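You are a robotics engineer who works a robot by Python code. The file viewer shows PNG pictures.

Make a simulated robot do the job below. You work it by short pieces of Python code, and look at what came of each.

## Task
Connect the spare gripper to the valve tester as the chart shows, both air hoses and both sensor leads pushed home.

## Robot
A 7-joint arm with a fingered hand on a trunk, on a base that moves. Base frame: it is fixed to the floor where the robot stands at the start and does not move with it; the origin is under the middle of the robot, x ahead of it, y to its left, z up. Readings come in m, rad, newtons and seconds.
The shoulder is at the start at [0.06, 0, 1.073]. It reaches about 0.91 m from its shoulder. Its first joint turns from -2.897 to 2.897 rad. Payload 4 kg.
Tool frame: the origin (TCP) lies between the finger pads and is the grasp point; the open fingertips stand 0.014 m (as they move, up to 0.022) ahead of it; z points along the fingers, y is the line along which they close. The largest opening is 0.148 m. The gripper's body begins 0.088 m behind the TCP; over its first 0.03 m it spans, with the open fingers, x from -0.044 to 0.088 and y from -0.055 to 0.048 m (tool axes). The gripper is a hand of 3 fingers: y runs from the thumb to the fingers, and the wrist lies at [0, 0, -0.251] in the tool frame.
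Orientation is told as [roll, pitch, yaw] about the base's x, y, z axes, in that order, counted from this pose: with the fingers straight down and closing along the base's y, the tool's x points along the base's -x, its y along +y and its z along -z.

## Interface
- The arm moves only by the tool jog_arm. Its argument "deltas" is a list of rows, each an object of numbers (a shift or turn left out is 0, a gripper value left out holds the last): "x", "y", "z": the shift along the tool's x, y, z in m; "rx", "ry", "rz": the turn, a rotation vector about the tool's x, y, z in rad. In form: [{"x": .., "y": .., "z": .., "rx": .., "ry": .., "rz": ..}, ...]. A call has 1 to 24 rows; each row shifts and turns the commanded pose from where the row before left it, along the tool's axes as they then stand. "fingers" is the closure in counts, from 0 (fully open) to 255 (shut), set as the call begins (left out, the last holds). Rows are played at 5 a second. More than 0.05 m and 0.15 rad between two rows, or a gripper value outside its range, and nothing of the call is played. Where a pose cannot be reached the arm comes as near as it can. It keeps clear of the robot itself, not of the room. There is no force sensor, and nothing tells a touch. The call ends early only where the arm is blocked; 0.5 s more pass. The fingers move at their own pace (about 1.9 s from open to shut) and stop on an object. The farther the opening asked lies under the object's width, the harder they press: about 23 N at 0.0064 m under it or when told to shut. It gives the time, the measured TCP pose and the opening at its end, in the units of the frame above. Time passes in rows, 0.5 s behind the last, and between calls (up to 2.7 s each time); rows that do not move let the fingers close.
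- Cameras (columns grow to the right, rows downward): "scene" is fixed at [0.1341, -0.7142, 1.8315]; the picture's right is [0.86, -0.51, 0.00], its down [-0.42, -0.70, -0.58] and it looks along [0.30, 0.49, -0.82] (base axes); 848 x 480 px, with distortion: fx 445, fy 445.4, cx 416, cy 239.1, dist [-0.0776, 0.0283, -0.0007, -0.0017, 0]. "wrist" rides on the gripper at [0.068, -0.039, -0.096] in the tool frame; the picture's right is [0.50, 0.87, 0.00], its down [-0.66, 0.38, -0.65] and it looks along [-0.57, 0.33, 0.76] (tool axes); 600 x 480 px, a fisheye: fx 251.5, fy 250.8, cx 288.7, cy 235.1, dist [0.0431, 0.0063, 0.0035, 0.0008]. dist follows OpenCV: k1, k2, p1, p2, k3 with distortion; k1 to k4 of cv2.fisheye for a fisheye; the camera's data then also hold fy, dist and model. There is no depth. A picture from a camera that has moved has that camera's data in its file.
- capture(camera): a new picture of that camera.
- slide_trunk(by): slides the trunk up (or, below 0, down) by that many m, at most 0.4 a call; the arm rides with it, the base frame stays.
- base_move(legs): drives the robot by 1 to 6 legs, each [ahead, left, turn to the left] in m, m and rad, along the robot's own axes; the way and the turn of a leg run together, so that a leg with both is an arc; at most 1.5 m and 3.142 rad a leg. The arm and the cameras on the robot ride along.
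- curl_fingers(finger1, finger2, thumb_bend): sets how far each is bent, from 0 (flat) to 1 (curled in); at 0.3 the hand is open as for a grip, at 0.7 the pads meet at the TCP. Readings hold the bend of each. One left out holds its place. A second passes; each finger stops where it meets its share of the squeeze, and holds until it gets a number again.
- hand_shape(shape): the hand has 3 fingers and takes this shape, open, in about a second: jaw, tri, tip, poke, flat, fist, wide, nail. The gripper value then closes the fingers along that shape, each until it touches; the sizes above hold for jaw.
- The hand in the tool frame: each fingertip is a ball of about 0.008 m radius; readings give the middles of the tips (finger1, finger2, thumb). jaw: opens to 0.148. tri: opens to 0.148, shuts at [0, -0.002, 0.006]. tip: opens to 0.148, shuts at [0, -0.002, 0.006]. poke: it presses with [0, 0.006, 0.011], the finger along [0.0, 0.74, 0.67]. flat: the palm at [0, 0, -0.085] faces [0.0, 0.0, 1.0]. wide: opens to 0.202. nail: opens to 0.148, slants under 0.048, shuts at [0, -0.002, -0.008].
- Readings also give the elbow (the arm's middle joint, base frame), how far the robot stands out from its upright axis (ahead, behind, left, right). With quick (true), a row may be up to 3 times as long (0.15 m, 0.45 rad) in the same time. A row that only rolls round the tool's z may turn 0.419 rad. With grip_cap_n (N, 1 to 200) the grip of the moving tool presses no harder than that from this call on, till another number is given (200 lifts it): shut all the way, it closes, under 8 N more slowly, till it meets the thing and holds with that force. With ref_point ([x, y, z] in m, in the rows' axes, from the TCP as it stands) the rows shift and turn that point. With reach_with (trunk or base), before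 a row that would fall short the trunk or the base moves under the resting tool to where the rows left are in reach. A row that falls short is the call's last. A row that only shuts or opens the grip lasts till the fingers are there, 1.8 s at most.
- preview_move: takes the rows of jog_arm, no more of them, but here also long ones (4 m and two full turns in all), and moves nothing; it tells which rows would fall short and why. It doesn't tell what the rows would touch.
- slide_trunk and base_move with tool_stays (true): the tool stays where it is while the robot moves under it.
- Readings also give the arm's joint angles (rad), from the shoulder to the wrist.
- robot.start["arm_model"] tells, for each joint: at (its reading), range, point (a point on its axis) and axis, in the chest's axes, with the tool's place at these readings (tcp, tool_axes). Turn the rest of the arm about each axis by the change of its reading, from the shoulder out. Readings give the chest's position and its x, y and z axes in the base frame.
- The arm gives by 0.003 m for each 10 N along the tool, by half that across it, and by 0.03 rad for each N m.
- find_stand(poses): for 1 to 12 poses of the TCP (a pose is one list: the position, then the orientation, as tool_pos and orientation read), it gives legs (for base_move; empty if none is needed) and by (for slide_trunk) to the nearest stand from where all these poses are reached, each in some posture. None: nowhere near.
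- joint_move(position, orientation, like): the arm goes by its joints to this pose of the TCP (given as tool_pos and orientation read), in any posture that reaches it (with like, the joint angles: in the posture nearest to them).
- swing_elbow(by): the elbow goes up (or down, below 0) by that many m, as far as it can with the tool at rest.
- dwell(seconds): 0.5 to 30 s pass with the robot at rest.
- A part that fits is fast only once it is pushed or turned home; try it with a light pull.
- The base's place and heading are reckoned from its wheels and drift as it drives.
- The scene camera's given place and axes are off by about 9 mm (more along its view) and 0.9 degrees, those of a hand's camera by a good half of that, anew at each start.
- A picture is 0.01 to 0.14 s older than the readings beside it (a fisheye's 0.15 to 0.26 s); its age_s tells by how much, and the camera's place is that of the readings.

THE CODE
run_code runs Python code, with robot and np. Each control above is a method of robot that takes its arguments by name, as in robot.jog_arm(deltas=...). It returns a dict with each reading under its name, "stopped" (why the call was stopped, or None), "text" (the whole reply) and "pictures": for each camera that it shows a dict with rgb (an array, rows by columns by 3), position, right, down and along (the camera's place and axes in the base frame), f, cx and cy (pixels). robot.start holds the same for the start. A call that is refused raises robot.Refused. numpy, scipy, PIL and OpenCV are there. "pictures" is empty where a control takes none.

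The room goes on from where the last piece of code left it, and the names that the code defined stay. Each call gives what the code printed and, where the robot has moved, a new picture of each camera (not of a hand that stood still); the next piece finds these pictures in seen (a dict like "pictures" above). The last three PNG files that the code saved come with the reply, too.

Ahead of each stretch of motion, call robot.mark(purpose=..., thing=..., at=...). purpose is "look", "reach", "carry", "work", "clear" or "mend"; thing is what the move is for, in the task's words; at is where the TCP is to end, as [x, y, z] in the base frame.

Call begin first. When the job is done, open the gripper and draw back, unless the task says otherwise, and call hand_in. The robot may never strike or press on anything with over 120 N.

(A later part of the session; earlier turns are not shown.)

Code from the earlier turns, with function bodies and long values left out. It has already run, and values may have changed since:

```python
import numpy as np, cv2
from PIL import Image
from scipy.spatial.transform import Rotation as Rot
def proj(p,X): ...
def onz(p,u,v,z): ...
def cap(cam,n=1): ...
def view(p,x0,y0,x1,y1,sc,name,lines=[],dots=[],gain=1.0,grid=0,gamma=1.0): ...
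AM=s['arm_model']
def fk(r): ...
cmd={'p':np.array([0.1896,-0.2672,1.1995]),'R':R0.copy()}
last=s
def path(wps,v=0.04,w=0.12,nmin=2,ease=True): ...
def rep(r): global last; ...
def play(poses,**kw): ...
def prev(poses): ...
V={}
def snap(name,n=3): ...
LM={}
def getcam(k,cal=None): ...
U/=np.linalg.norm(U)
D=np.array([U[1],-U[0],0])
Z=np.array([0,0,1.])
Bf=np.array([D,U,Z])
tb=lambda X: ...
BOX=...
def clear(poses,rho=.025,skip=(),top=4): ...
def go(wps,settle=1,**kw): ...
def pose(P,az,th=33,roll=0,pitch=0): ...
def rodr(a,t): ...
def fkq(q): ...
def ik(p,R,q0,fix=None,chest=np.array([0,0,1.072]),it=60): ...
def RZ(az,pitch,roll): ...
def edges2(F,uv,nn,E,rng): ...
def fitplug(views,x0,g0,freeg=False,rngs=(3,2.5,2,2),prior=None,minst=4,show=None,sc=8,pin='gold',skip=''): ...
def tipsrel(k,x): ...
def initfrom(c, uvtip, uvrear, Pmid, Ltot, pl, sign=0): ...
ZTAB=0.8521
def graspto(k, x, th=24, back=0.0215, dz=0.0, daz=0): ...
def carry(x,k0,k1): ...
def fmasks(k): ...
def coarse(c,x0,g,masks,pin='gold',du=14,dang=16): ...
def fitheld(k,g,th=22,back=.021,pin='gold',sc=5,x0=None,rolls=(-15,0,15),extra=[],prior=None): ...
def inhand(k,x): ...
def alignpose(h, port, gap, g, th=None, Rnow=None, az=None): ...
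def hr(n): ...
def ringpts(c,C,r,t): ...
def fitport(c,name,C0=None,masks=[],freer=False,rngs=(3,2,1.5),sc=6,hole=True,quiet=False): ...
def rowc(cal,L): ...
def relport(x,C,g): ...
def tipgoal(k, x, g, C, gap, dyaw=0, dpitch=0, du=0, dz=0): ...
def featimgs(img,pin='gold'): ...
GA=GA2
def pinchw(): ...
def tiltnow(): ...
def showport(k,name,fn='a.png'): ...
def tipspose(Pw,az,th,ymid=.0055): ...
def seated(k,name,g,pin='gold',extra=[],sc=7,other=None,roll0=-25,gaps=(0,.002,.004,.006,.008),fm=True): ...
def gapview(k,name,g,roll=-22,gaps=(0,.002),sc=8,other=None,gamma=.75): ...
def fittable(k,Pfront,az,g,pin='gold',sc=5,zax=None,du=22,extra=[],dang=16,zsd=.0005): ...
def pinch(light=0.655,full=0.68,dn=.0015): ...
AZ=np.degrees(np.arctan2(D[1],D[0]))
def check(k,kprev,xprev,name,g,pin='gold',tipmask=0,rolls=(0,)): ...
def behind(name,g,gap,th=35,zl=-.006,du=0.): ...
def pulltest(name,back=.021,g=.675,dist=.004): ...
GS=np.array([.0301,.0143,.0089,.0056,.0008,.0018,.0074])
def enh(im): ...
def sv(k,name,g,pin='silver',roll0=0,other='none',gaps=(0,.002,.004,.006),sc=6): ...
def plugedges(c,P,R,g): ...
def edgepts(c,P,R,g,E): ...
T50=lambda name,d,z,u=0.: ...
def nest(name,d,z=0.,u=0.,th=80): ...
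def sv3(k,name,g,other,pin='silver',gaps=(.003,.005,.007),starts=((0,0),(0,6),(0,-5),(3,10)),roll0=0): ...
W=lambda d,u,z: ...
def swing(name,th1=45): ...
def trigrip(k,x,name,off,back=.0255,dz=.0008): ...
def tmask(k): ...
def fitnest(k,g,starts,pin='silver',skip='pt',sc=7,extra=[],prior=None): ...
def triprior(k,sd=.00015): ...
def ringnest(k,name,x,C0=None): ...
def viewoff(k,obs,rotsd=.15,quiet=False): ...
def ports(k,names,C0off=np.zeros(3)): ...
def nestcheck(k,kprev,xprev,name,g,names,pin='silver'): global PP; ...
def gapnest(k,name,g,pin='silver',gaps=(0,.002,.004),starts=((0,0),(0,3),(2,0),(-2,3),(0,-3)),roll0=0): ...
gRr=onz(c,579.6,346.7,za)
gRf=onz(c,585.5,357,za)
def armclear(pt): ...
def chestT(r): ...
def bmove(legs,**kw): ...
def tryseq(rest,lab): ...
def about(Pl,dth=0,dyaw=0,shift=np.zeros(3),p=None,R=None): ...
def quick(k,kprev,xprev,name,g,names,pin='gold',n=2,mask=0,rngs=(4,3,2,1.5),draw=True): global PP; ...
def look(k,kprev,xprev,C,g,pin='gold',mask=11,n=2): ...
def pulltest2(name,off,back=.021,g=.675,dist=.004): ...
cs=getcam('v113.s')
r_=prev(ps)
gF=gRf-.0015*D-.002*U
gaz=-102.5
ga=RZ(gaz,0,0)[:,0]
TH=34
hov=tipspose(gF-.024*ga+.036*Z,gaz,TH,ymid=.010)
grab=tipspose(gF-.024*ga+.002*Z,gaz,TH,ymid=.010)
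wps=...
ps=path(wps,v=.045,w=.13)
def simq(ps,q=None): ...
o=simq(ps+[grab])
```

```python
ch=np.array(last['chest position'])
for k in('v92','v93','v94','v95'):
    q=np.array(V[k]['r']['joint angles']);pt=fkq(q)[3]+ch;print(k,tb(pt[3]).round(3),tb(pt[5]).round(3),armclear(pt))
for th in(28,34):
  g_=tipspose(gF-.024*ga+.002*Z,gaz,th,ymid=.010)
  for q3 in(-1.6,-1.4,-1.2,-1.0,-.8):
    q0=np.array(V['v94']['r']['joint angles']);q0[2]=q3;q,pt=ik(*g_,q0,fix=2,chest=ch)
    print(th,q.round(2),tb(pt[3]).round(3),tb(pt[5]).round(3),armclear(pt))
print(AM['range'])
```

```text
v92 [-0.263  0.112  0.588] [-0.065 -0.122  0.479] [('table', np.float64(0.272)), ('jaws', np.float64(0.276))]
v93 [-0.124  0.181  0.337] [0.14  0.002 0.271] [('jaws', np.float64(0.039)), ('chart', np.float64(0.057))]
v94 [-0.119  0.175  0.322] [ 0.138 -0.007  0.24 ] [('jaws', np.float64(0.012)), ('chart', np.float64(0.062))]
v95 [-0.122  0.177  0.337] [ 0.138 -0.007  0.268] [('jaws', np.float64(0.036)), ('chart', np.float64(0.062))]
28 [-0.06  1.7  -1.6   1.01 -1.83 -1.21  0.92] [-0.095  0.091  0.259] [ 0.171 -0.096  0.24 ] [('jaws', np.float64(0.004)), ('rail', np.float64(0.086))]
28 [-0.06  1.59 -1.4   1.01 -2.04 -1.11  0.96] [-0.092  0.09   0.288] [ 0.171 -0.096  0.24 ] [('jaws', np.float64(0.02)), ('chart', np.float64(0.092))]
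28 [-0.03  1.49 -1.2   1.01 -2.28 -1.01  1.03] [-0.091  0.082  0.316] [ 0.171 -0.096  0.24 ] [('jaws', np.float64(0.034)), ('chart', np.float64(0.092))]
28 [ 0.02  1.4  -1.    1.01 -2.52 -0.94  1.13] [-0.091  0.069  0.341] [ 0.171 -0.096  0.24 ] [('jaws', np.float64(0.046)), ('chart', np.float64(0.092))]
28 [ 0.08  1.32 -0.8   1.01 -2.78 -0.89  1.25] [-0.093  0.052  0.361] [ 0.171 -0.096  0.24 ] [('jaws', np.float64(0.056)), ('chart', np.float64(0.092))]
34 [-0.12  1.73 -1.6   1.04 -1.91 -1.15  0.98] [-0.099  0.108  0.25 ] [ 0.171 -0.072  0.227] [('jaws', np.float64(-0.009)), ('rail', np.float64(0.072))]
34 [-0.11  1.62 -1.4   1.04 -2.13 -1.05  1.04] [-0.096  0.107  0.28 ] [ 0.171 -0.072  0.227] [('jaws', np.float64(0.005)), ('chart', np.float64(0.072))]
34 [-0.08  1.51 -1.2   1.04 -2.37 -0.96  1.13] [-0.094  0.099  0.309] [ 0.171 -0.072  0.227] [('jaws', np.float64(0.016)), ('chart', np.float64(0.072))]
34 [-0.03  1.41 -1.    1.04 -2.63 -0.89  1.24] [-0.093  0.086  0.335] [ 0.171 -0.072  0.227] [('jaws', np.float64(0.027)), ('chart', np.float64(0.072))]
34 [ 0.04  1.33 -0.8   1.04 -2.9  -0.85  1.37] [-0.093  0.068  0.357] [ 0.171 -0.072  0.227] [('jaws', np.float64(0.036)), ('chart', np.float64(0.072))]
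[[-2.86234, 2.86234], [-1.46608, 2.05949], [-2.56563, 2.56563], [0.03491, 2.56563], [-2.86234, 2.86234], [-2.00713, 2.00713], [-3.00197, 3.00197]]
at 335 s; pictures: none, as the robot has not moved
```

```python
TH=29;hov=tipspose(gF-.024*ga+.036*Z,gaz,TH,ymid=.010)
robot.mark(purpose='clear',thing='red air hose plug at port B',at=list(map(float,cmd['p']-.018*D+.03*Z)))
rep(robot.curl_fingers(finger1=.63,finger2=.63))
wps=[(cmd['p']-.014*D+.03*Z,None),pose(W(-.075,.34,.19),-18,33),pose(W(-.06,.12,.29),-45,32),pose(W(.05,-.12,.25),-80,30),(hov[0]+.05*Z-.008*D+.004*U,hov[1]),hov]
ps=path(wps,v=.047,w=.135);print(len(ps))
robot.mark(purpose='reach',thing='green sensor lead plug',at=list(map(float,hov[0]-.034*Z)))
r=play(ps+[ps[-1]]*2)
w,sc=snap('v114');q=np.array(last['joint angles']);pt=fkq(q)[3]+np.array(last['chest position']);print(tb(pt[3]).round(3),armclear(pt))
x=fittable('v114',gF,gaz,GS,pin='silver');Image.fromarray(fitplug.im).save('a.png');print(tb(x[:3]).round(4))
```

```text
t 335.9 stopped None pos [0.61, 0.0531, 0.9174] meas-cmd mm [-0.3  1.7  1.8] fk-cmd [-0.4  0.7  2.9] rot err deg [-0.01 -0.06  0.19]
  q [-1.649, 1.745, -1.625, 1.829, -1.449, -1.054, 0.059] bend [0.63, 0.63, 1.0] tips [[0.0185, 0.0096, 0.0056], [-0.0183, 0.0101, 0.0057], [0.0002, 0.028, -0.0386]] w 0.0366
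24
t 341.1 stopped None pos [0.6647, -0.6029, 0.9049] meas-cmd mm [ 1.   1.3 -0.8] fk-cmd [ 0.5 -0.  -1.1] rot err deg [-0.04 -0.23  0.24]
  q [-0.082, 1.634, -1.592, 1.037, -1.897, -1.223, 0.906] bend [0.63, 0.63, 0.99] tips [[0.0185, 0.0096, 0.0056], [-0.0183, 0.0101, 0.0057], [0.0001, 0.0275, -0.039]] w 0.036
t 341.8 stopped None pos [0.6649, -0.6027, 0.9052] meas-cmd mm [ 1.2  1.5 -0.5] fk-cmd [0.8 0.3 0.1] rot err deg [-0.18 -0.31  0.3 ]
  q [-0.084, 1.632, -1.592, 1.04, -1.897, -1.222, 0.904] bend [0.63, 0.63, 0.99] tips [[0.0185, 0.0096, 0.0056], [-0.0183, 0.0101, 0.0057], [0.0001, 0.0275, -0.039]] w 0.0359
[-0.095  0.097  0.279] [('jaws', np.float64(0.029)), ('chart', np.float64(0.089))]
fit [   0.6643   -0.6332    0.8426 -100.1066    0.5972   -1.8788] sd [0.76 0.84 2.08 0.67 0.47 1.25] med res 0.24 n [44]
v114 tips in plug frame mm [[-34.7, -23.4, 53.8], [-33.8, 13.4, 53.6]]
[ 0.1782 -0.2417 -0.0101]
at 342 s; pictures: scene, wrist, a.png
```

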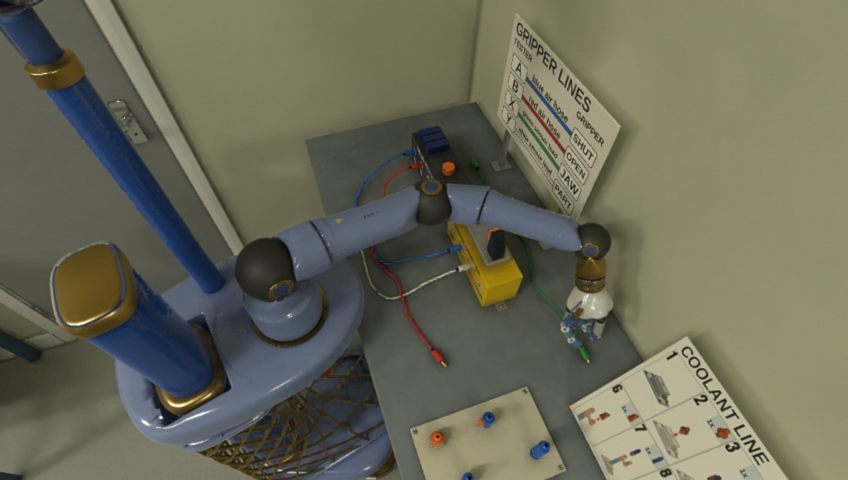

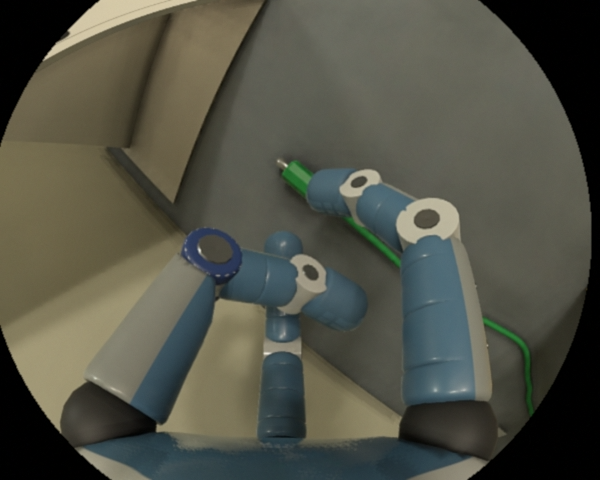

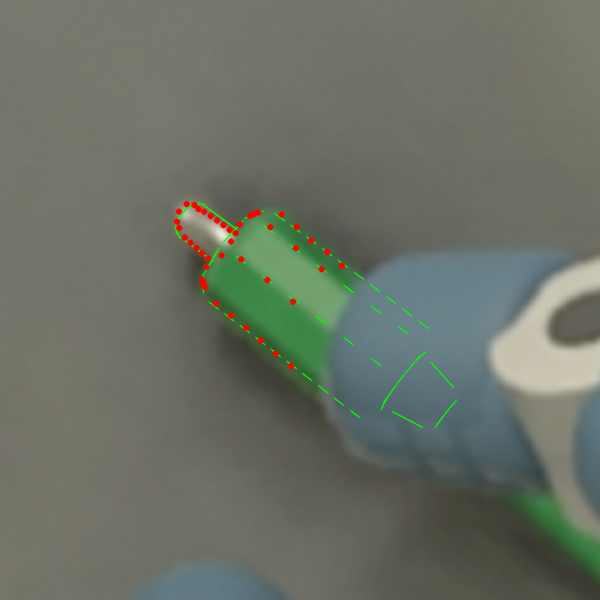

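```python
r=robot.swing_elbow(by=.05);rep(r)
w,sc=snap('v115');q=np.array(last['joint angles']);pt=fkq(q)[3]+np.array(last['chest position']);print(tb(pt[3]).round(3),armclear(pt))
ims=[]
for k in('v114','v115'):
    c=getcam(k+'.w');zax=ZTAB+.0068
    x0=np.array([*onz(getcam('v114.w'),*proj(getcam('v114.w'),x[:3]),zax),-100.5,0,-2])
    xf,gg=fitplug([(c,fmasks(k))],x0,GS,freeg=True,rngs=(3,2.5,2,1.5),sc=6,pin='silver',prior=lambda x:[(x[2]-zax)/.0005]*20+[(x[4]-.5)/.4]*4+[x[5]/5]);tipsrel(k,xf);print(tb(xf[:3]).round(4));ims.append(fitplug.im)
Image.fromarray(np.hstack(ims)).save('a.png')
```

```text
t 342.9 stopped None pos [0.663, -0.6037, 0.9071] meas-cmd mm [-0.7  0.5  1.4] fk-cmd [0.  0.9 0.8] rot err deg [-0.15 -0.2   0.3 ]
  q [-0.063, 1.468, -1.285, 1.045, -2.234, -1.061, 0.993] bend [0.63, 0.63, 1.0] tips [[0.0185, 0.0096, 0.0056], [-0.0183, 0.0101, 0.0057], [0.0001, 0.0275, -0.039]] w 0.0361
[-0.094  0.093  0.326] [('jaws', np.float64(0.053)), ('chart', np.float64(0.089))]
fit [   0.6579   -0.6272    0.8589 -102.7484    0.5185   -3.142 ] sd [0.09 0.1  0.13 0.5  0.23 0.99] med res 0.11 n [45]
g [30.0996 12.8451  8.772   2.2602  0.8     1.8     7.4   ] [0. 0. 0.]
v114 tips in plug frame mm [[-29.4, -17.4, 37.4], [-30.1, 19.4, 37.2]]
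[ 0.1706 -0.2372  0.0063]
fit [   0.6582   -0.6265    0.8589 -103.1456    0.521    -2.6921] sd [0.09 0.1  0.13 0.48 0.23 1.06] med res 0.1 n [45]
g [30.1005 12.9046  8.9586  2.0682  0.8     1.8     7.4   ] [0. 0. 0.]
v115 tips in plug frame mm [[-28.5, -18.5, 38.0], [-29.5, 18.3, 37.8]]
[ 0.1708 -0.2365  0.0063]
at 343 s; pictures: scene, wrist, a.png
```

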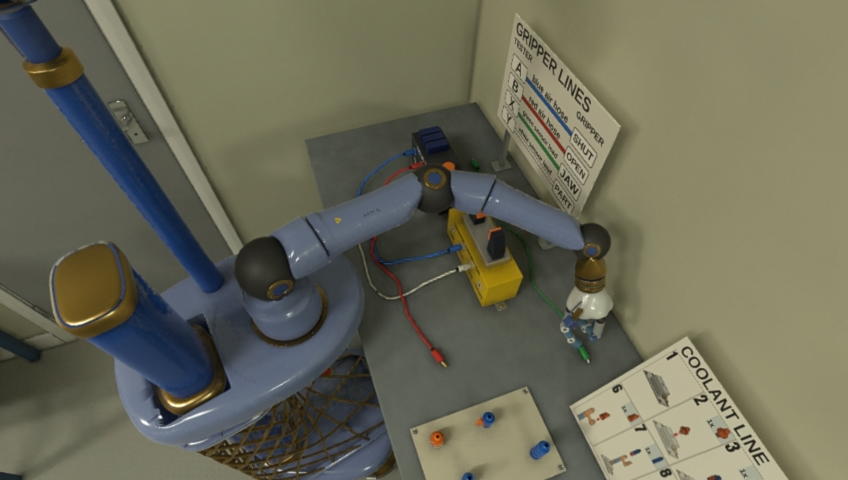

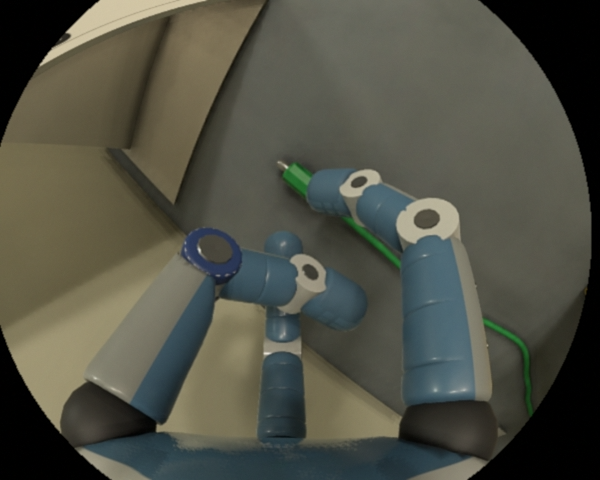

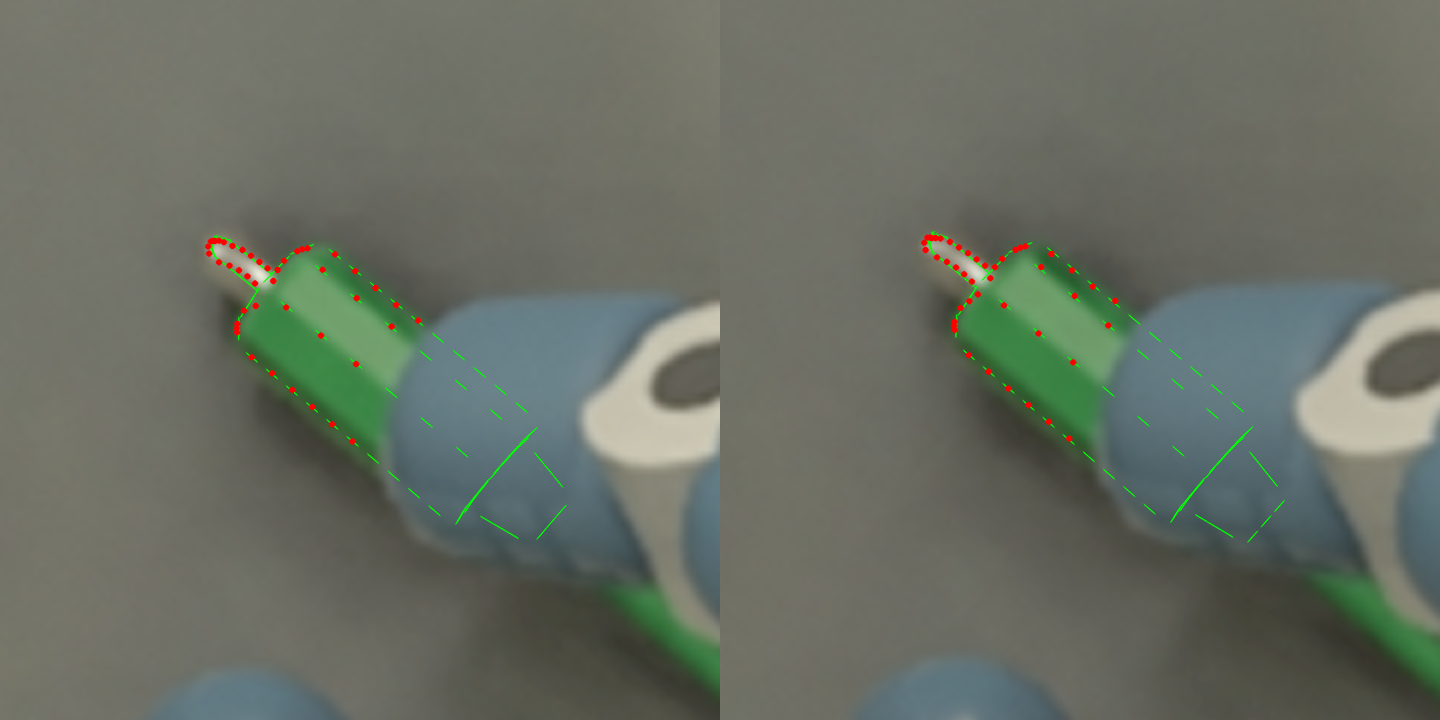

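```python
x=xf.copy();x[3]=-102.9;GG=np.array([.030,.0129,.0089,.0045,.0008,.0018,.0074])
tg=graspto('v115',x,TH,back=.023,dz=.004)
ps=path([tg],v=.008,w=.06);r=play(ps+[ps[-1]]*2)
w,sc=snap('v116');q=np.array(last['joint angles']);pt=fkq(q)[3]+np.array(last['chest position']);print(tb(pt[3]).round(3),armclear(pt))
c=getcam('v116.w');x116,gg=fitplug([(c,fmasks('v116'))],x,GG,freeg=True,rngs=(4,3,2,1.5),sc=7,pin='silver',skip='pt',prior=lambda x:[(x[2]-zax)/.0005]*20+[(x[4]-.5)/.4]*4+[x[5]/5]);tipsrel('v116',x116);print(tb(x116[:3]).round(4))
u,v=np.round(proj(c,x116[:3]-.012*RZ(*x116[3:])[:,0]));Image.fromarray(np.hstack([fitplug.im,enh(view(c,u-60,v-60,u+60,v+60,7,None))])).save('a.png')
```

```text
t 344.8 stopped None pos [0.6634, -0.6095, 0.8723] meas-cmd mm [ 1.3  0.4 -0.1] fk-cmd [1.5 0.1 0.1] rot err deg [-0.1  -0.21  0.12]
  q [-0.031, 1.527, -1.267, 1.0, -2.213, -1.033, 1.026] bend [0.63, 0.63, 1.0] tips [[0.0185, 0.0096, 0.0056], [-0.0183, 0.0101, 0.0057], [0.0001, 0.0275, -0.039]] w 0.036
[-0.091  0.082  0.306] [('jaws', np.float64(0.03)), ('chart', np.float64(0.094))]
fit [   0.6591   -0.6257    0.8589 -103.0034    0.4939   -1.1603] sd [0.1  0.05 0.12 0.29 0.23 0.62] med res 0.06 n [62]
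g [30.21   13.3011  8.9     4.5     0.8     1.8     7.3974] [0. 0. 0.]
v116 tips in plug frame mm [[-21.9, -18.3, 4.1], [-22.4, 18.5, 4.0]]
[ 0.1715 -0.2354  0.0063]
at 345 s; pictures: scene, wrist, a.png
```

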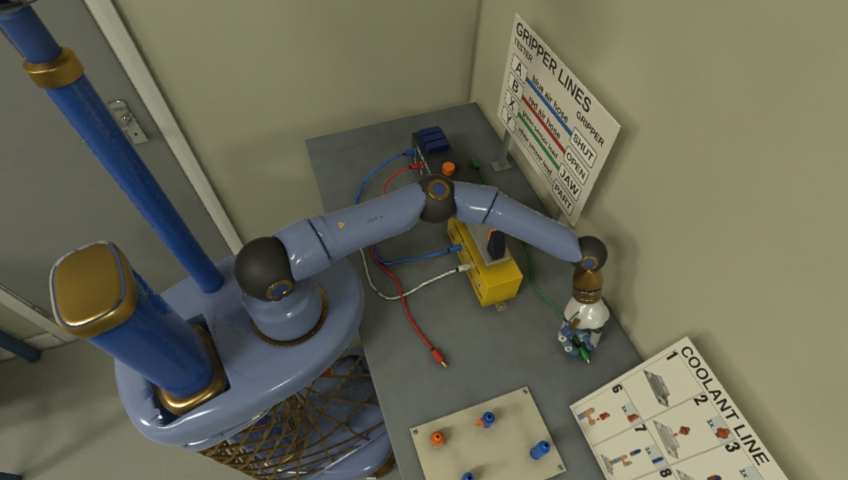

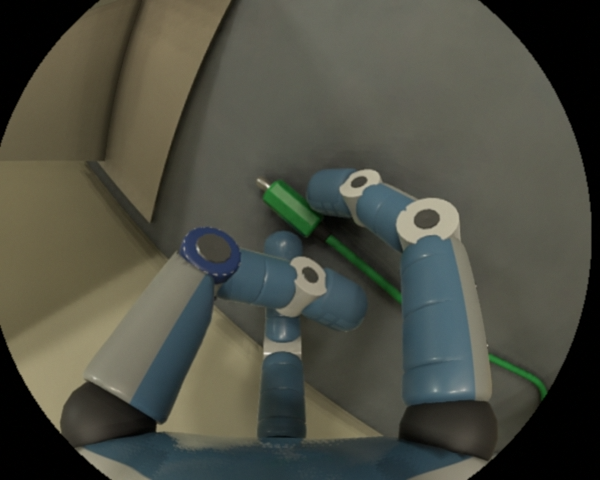

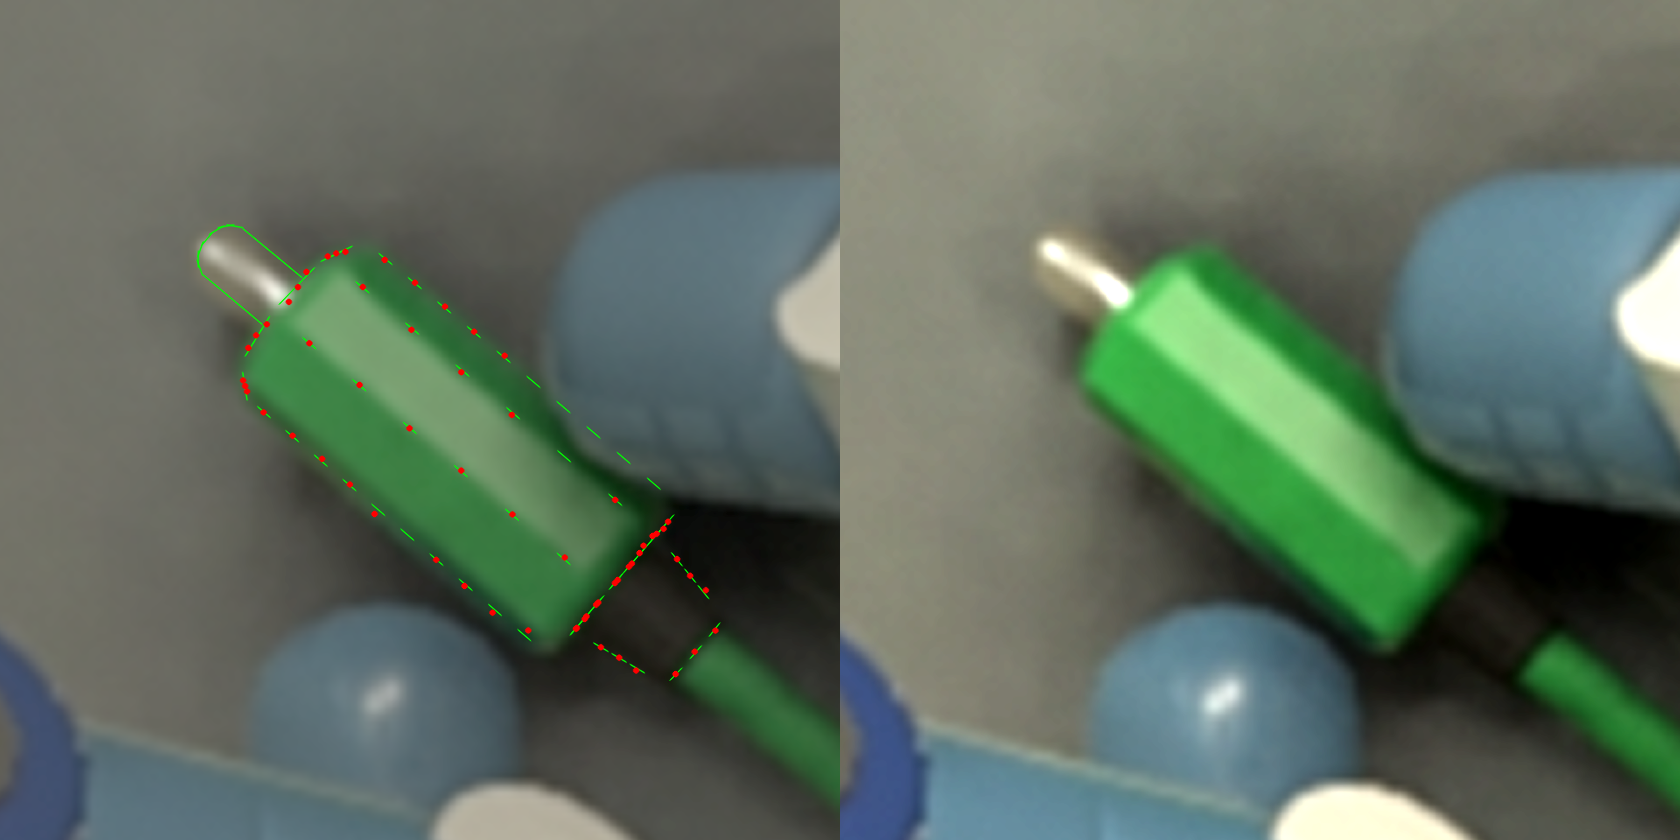

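```python
GG=np.array([.0302,.0133,.0092,.005,.0008,.0018,.0074]);ga=RZ(x116[3],0,0)[:,0]
rep(robot.curl_fingers(finger1=.648,finger2=.648))
go([(cmd['p']-.0028*ga-.0041*Z,None)],v=.003,settle=1)
rep(robot.curl_fingers(finger1=.684,finger2=.684))
robot.mark(purpose='carry',thing='green sensor lead plug to port X',at=list(map(float,LM['X']-.03*D)))
go([(cmd['p']+.03*Z,None)],v=.008,settle=2)
w,sc=snap('v117');c=getcam('v117.w');p,R=V['v117']['tp'];x0=x116.copy();x0[:3]+=.03*Z
x117,_=fitplug([(c,fmasks('v117'))],x0,GG,rngs=(5,4,3,2,1.5),sc=7,pin='silver',skip='pt');tipsrel('v117',x117)
u,v=np.round(proj(c,x117[:3]-.012*RZ(*x117[3:])[:,0]));Image.fromarray(np.hstack([fitplug.im,enh(view(c,u-60,v-60,u+60,v+60,7,None))])).save('a.png')
```

```text
t 345.7 stopped None pos [0.6634, -0.6095, 0.8723] meas-cmd mm [ 1.3  0.4 -0.1] fk-cmd [1.5 0.1 0.1] rot err deg [-0.1  -0.21  0.12]
  q [-0.031, 1.527, -1.267, 1.0, -2.213, -1.033, 1.025] bend [0.64, 0.64, 1.0] tips [[0.017, 0.0088, 0.0054], [-0.015, 0.0091, 0.0061], [0.0001, 0.0275, -0.039]] w 0.0356
t 346.8 stopped None pos [0.6638, -0.6075, 0.8704] meas-cmd mm [ 1.1 -0.3  2.1] fk-cmd [1.4 0.2 1.5] rot err deg [-0.1  -0.21  0.12]
  q [-0.037, 1.532, -1.267, 1.002, -2.211, -1.031, 1.031] bend [0.64, 0.64, 0.99] tips [[0.017, 0.0088, 0.0054], [-0.0155, 0.0101, 0.0063], [0.0001, 0.0275, -0.039]] w 0.0357
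t 347.9 stopped None pos [0.6637, -0.607, 0.8699] meas-cmd mm [1.  0.2 1.6] fk-cmd [1.6 0.3 2.2] rot err deg [-0.15 -0.2   0.12]
  q [-0.037, 1.531, -1.267, 1.002, -2.211, -1.031, 1.03] bend [0.65, 0.65, 1.0] tips [[0.0124, 0.0063, 0.0081], [-0.0134, 0.0083, 0.0081], [0.0001, 0.0275, -0.039]] w 0.0372
t 349.6 stopped None pos [0.6632, -0.607, 0.8986] meas-cmd mm [0.5 0.2 0.3] fk-cmd [0.6 0.2 0.6] rot err deg [-0.1  -0.21  0.12]
  q [-0.047, 1.485, -1.286, 1.023, -2.225, -1.065, 1.009] bend [0.64, 0.65, 0.99] tips [[0.0139, 0.0085, 0.0079], [-0.0129, 0.0093, 0.0068], [0.0001, 0.0275, -0.039]] w 0.0368
fit [   0.6588   -0.6269    0.8847 -102.3775    0.2124   -0.5479] sd [0.18 0.14 0.3  0.68 1.07 0.68] med res 0.16 n [55]
v117 tips in plug frame mm [[-24.0, -13.9, 2.9], [-25.0, 12.9, 3.6]]
at 350 s; pictures: scene, wrist, a.png
```

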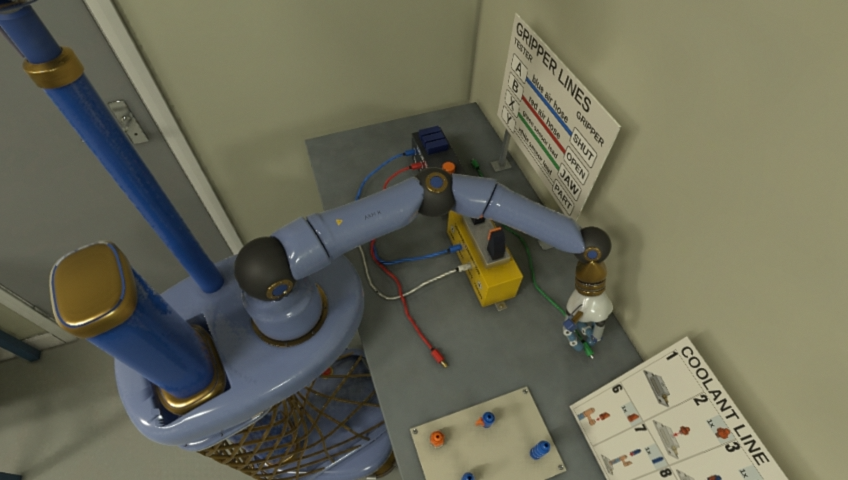

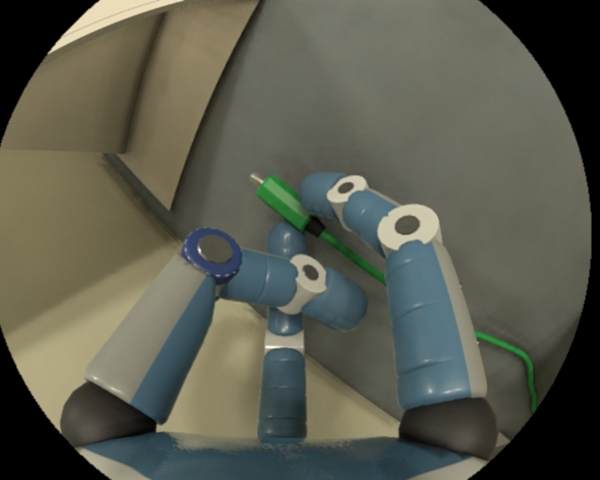

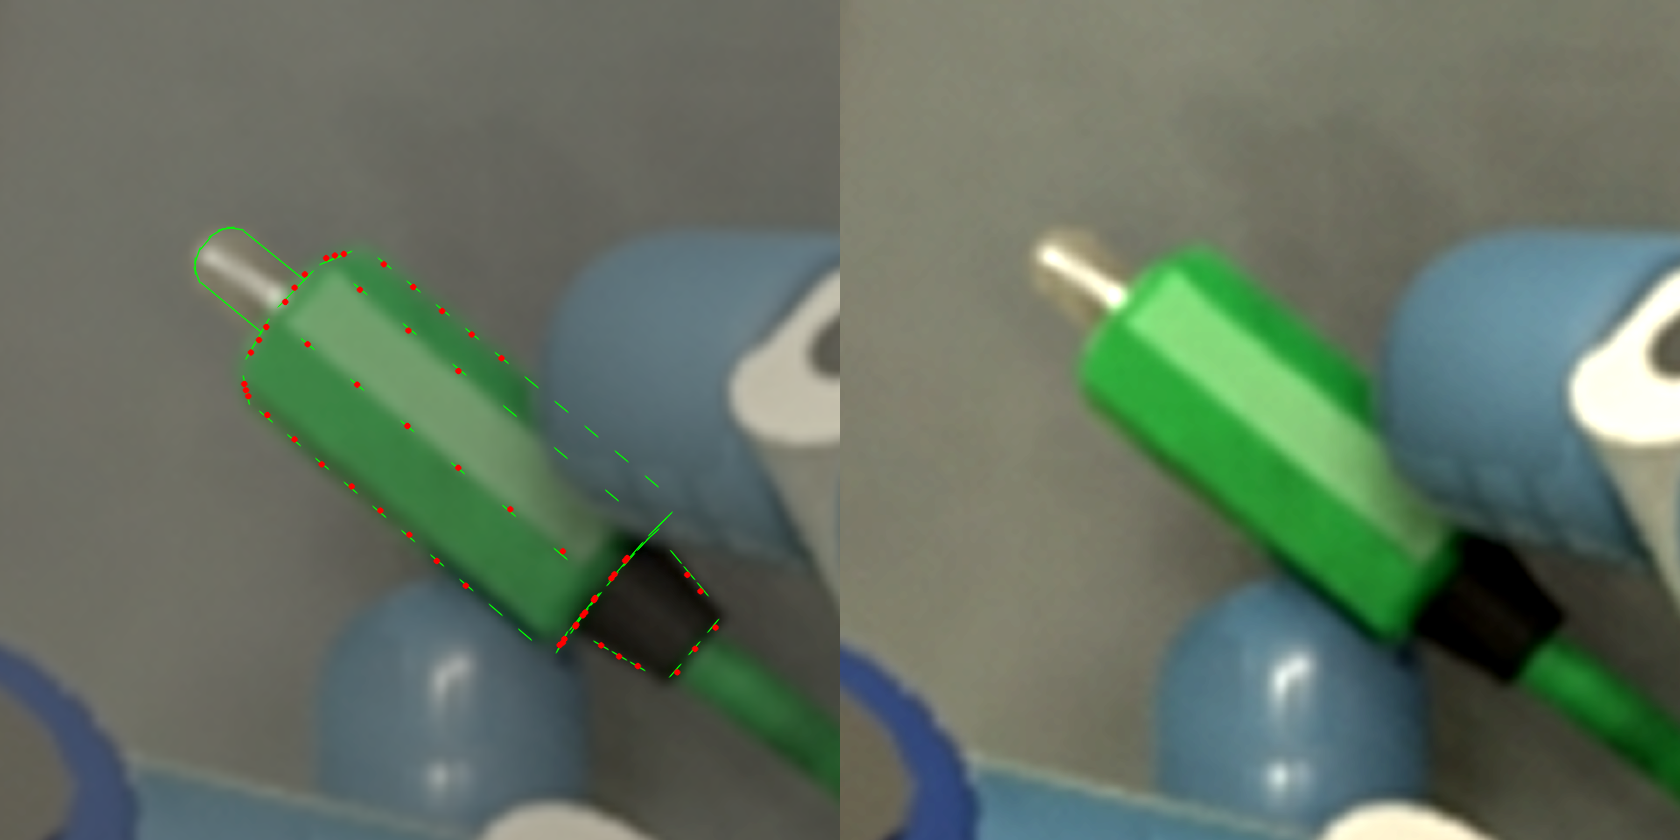

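```python
rep(robot.curl_fingers(finger1=.684,finger2=.684))
def held(k,kprev,xprev,g=GG,sc=7,n=2,rngs=(5,4,3,2,1.5),full=False):
    if full: snap(k,n)
    else:
        w=cap('wrist',n);V[k]={'w':w,'s':V[kprev]['s'],'r':{a:b for a,b in last.items() if a!='pictures'},'cp':cmd['p'].copy(),'cR':cmd['R'].copy()}
    c=getcam(k+'.w');x0=carry(xprev,kprev,k)
    x,_=fitplug([(c,fmasks(k))],x0,g,rngs=rngs,sc=sc,pin='silver',skip='pt');tipsrel(k,x);print('turn vs rigid (yaw,pitch,roll)',(x-x0)[3:].round(1))
    u,v=np.round(proj(c,x[:3]-.012*RZ(*x[3:])[:,0]));Image.fromarray(np.hstack([fitplug.im,enh(view(c,u-60,v-60,u+60,v+60,sc,None))])).save('a.png');return x
x118=held('v118','v117',x117)
wps=[pose(W(.165,-.205,.14),-98,34),pose(W(.15,-.18,.40),-76,46),pose(W(.125,-.17,.58),-62,50),pose(W(.09,-.175,.675),-56,52)]
ps=path(wps,v=.036,w=.08);print(len(ps));prev(ps);clear(ps)
```

```text
t 350.9 stopped None pos [0.6632, -0.607, 0.8985] meas-cmd mm [0.5 0.2 0.2] fk-cmd [ 0.4 -0.1 -0.4] rot err deg [-0.1  -0.21  0.12]
  q [-0.047, 1.487, -1.286, 1.023, -2.225, -1.063, 1.009] bend [0.65, 0.65, 1.0] tips [[0.0129, 0.0068, 0.0086], [-0.0123, 0.0087, 0.0083], [0.0002, 0.0284, -0.039]] w 0.0377
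fit [  0.6609  -0.6275   0.8836 -98.9624   2.6389  -2.3918] sd [0.22 0.21 0.33 1.15 1.76 1.1 ] med res 0.2 n [42]
v118 tips in plug frame mm [[-22.8, -13.8, 4.8], [-22.9, 11.5, 4.2]]
turn vs rigid (yaw,pitch,roll) [ 3.4  2.4 -1.8]
21
every row is in reach
fingertips at the last pose, as now bent (base frame): [[0.583, -0.558, 1.532], [0.603, -0.544, 1.526], [0.566, -0.511, 1.54]]
clear [('table', (0.0376, 'f12', 0)), ('chart', (0.0727, 'palm-0.25', 3)), ('wall', (0.0809, 'f20', 0)), ('cchart', (0.0845, 'th0', 0))]
at 351 s; pictures: scene, wrist, a.png
```

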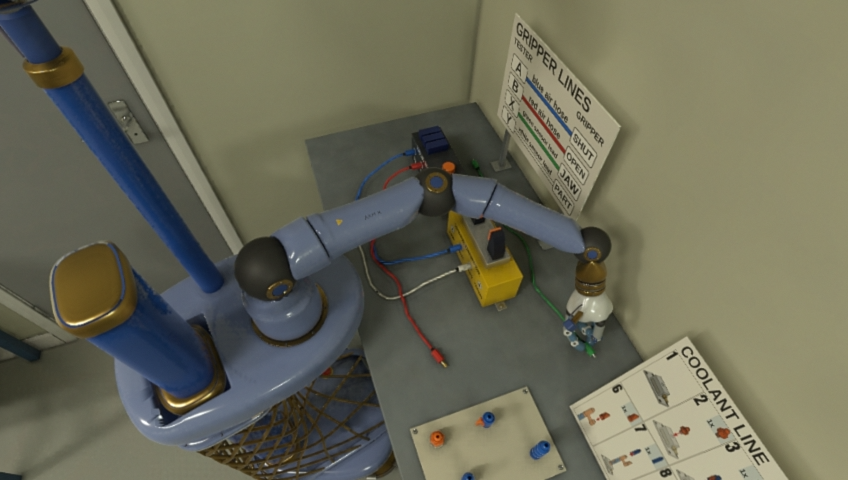

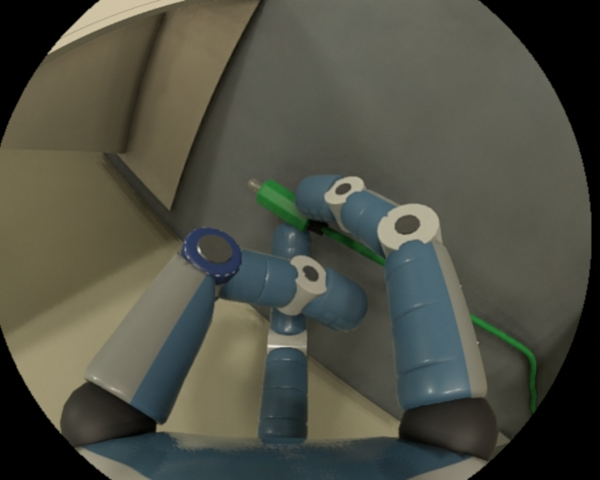

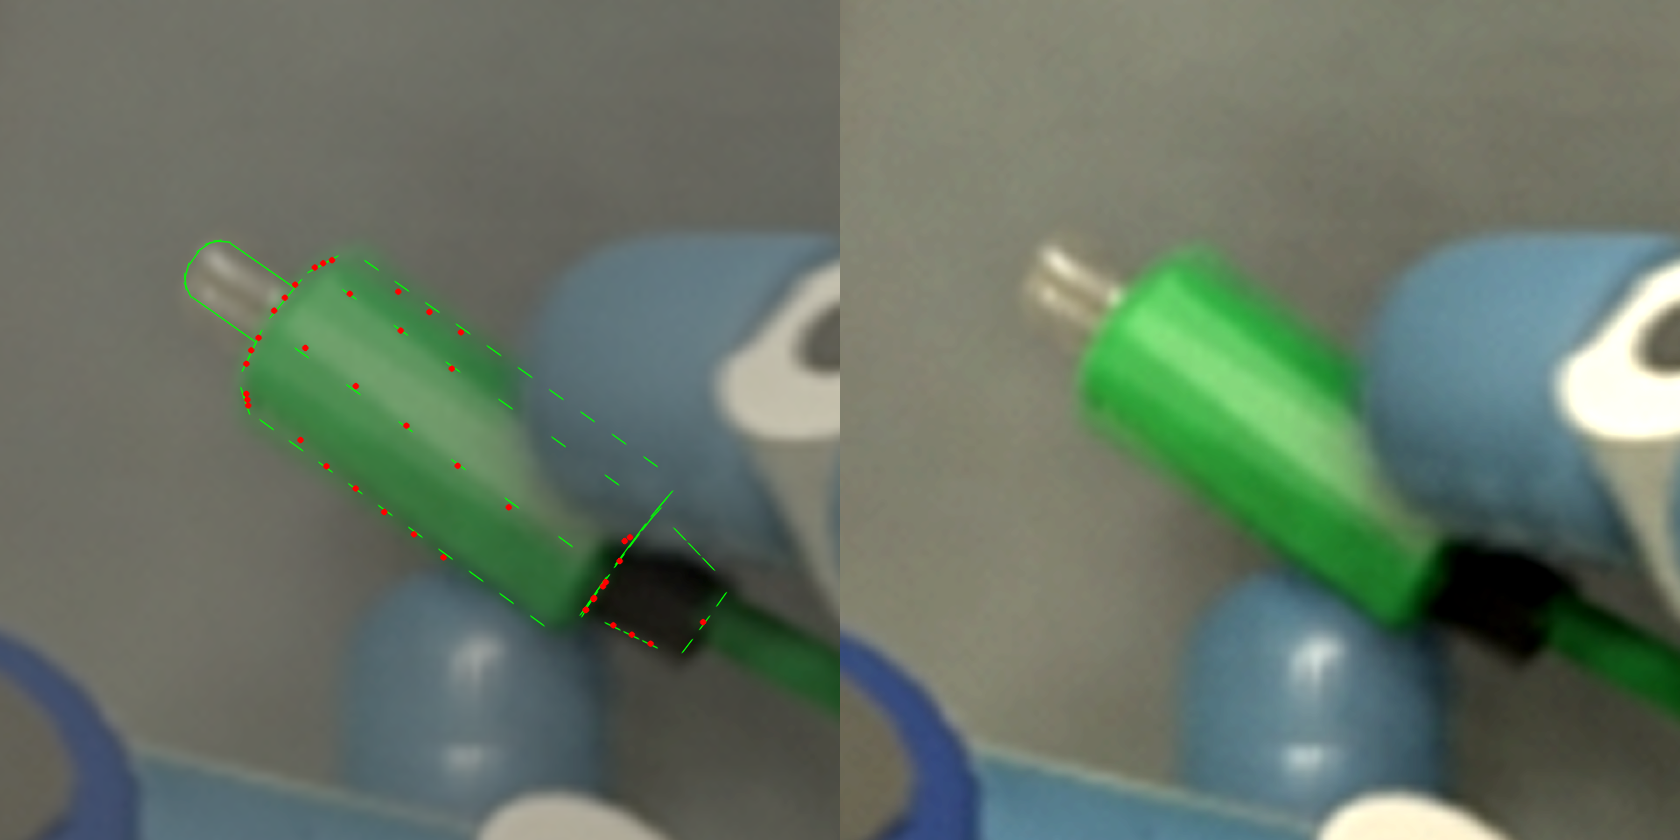

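```python
last=robot.capture(camera='wrist') if False else last
rr=robot.preview_move(deltas=[{'z':0.0}]);print({k:v for k,v in rr.items() if k not in('pictures',)})
x119=held('v119','v118',x118,n=3)
```

```text
{'stopped': None, 'text': 'every row is in reach\nfingertips at the last pose, as now bent (base frame): [[0.652, -0.603, 0.892], [0.676, -0.605, 0.887], [0.673, -0.565, 0.918]]', 'every row is in reach': '', 'fingertips at the last pose, as now bent (base frame)': [[0.652, -0.603, 0.892], [0.676, -0.605, 0.887], [0.673, -0.565, 0.918]]}
fit [  0.6617  -0.6262   0.8852 -91.2565  -4.0077 -12.6317] sd [0.34 0.5  0.63 1.37 2.21 0.7 ] med res 0.2 n [38]
v119 tips in plug frame mm [[-23.4, -11.4, 0.5], [-20.1, 13.7, 0.1]]
turn vs rigid (yaw,pitch,roll) [  7.7  -6.6 -10.2]
at 351 s; pictures: scene, wrist, a.png
```

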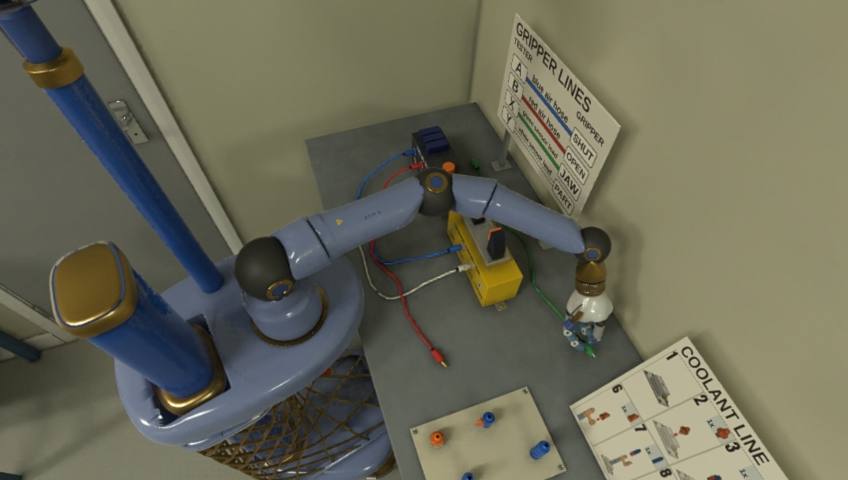

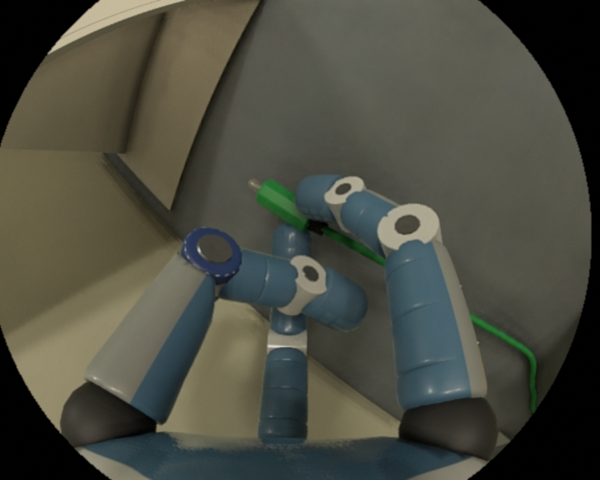

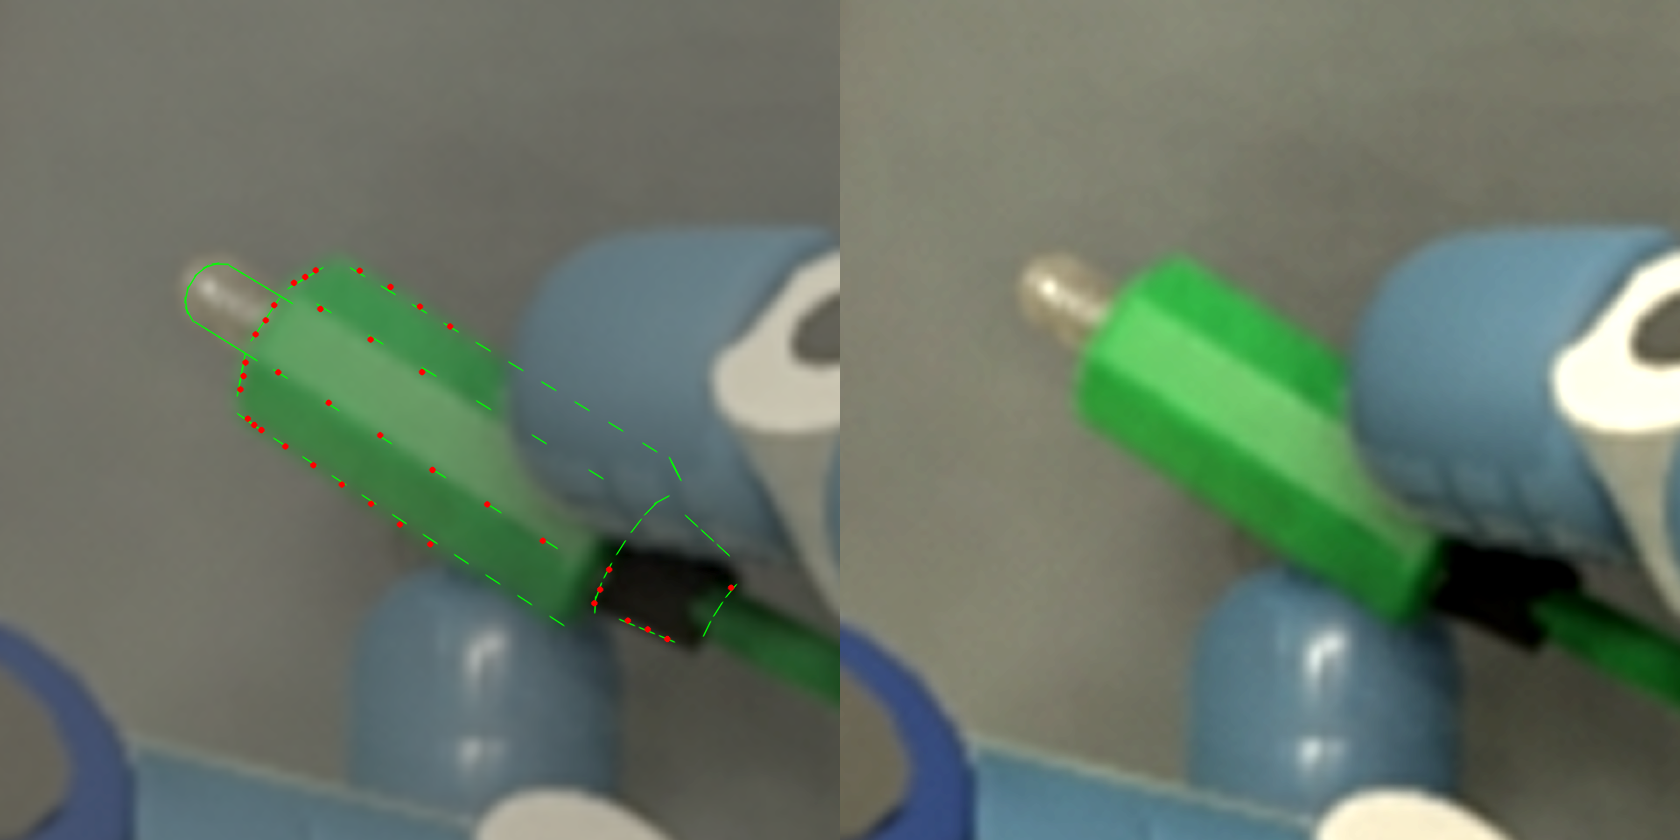

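```python
rep(robot.dwell(seconds=1.0))
x120=held('v120','v119',x119,n=3,rngs=(3,2,1.5,1.5))
```

```text
t 352.4 stopped None pos [0.6633, -0.607, 0.8985] meas-cmd mm [0.6 0.2 0.2] fk-cmd [ 1.2  0.2 -0.2] rot err deg [-0.1  -0.21  0.12]
  q [-0.047, 1.487, -1.286, 1.021, -2.225, -1.063, 1.009] bend [0.68, 0.65, 1.0] tips [[0.0109, 0.0037, 0.0046], [-0.0127, 0.0097, 0.0079], [0.001, 0.0278, -0.038]] w 0.0357
fit [  0.6646  -0.6226   0.8837 -80.0951 -16.3611  16.7359] sd [ 45.59  92.85  61.   157.4  283.98  61.24] med res 0.0 n [5]
v120 tips in plug frame mm [[-22.3, -8.2, 2.6], [-15.1, 15.0, -1.3]]
turn vs rigid (yaw,pitch,roll) [ 11.1 -12.4  29.3]
at 352 s; pictures: scene, wrist, a.png
```

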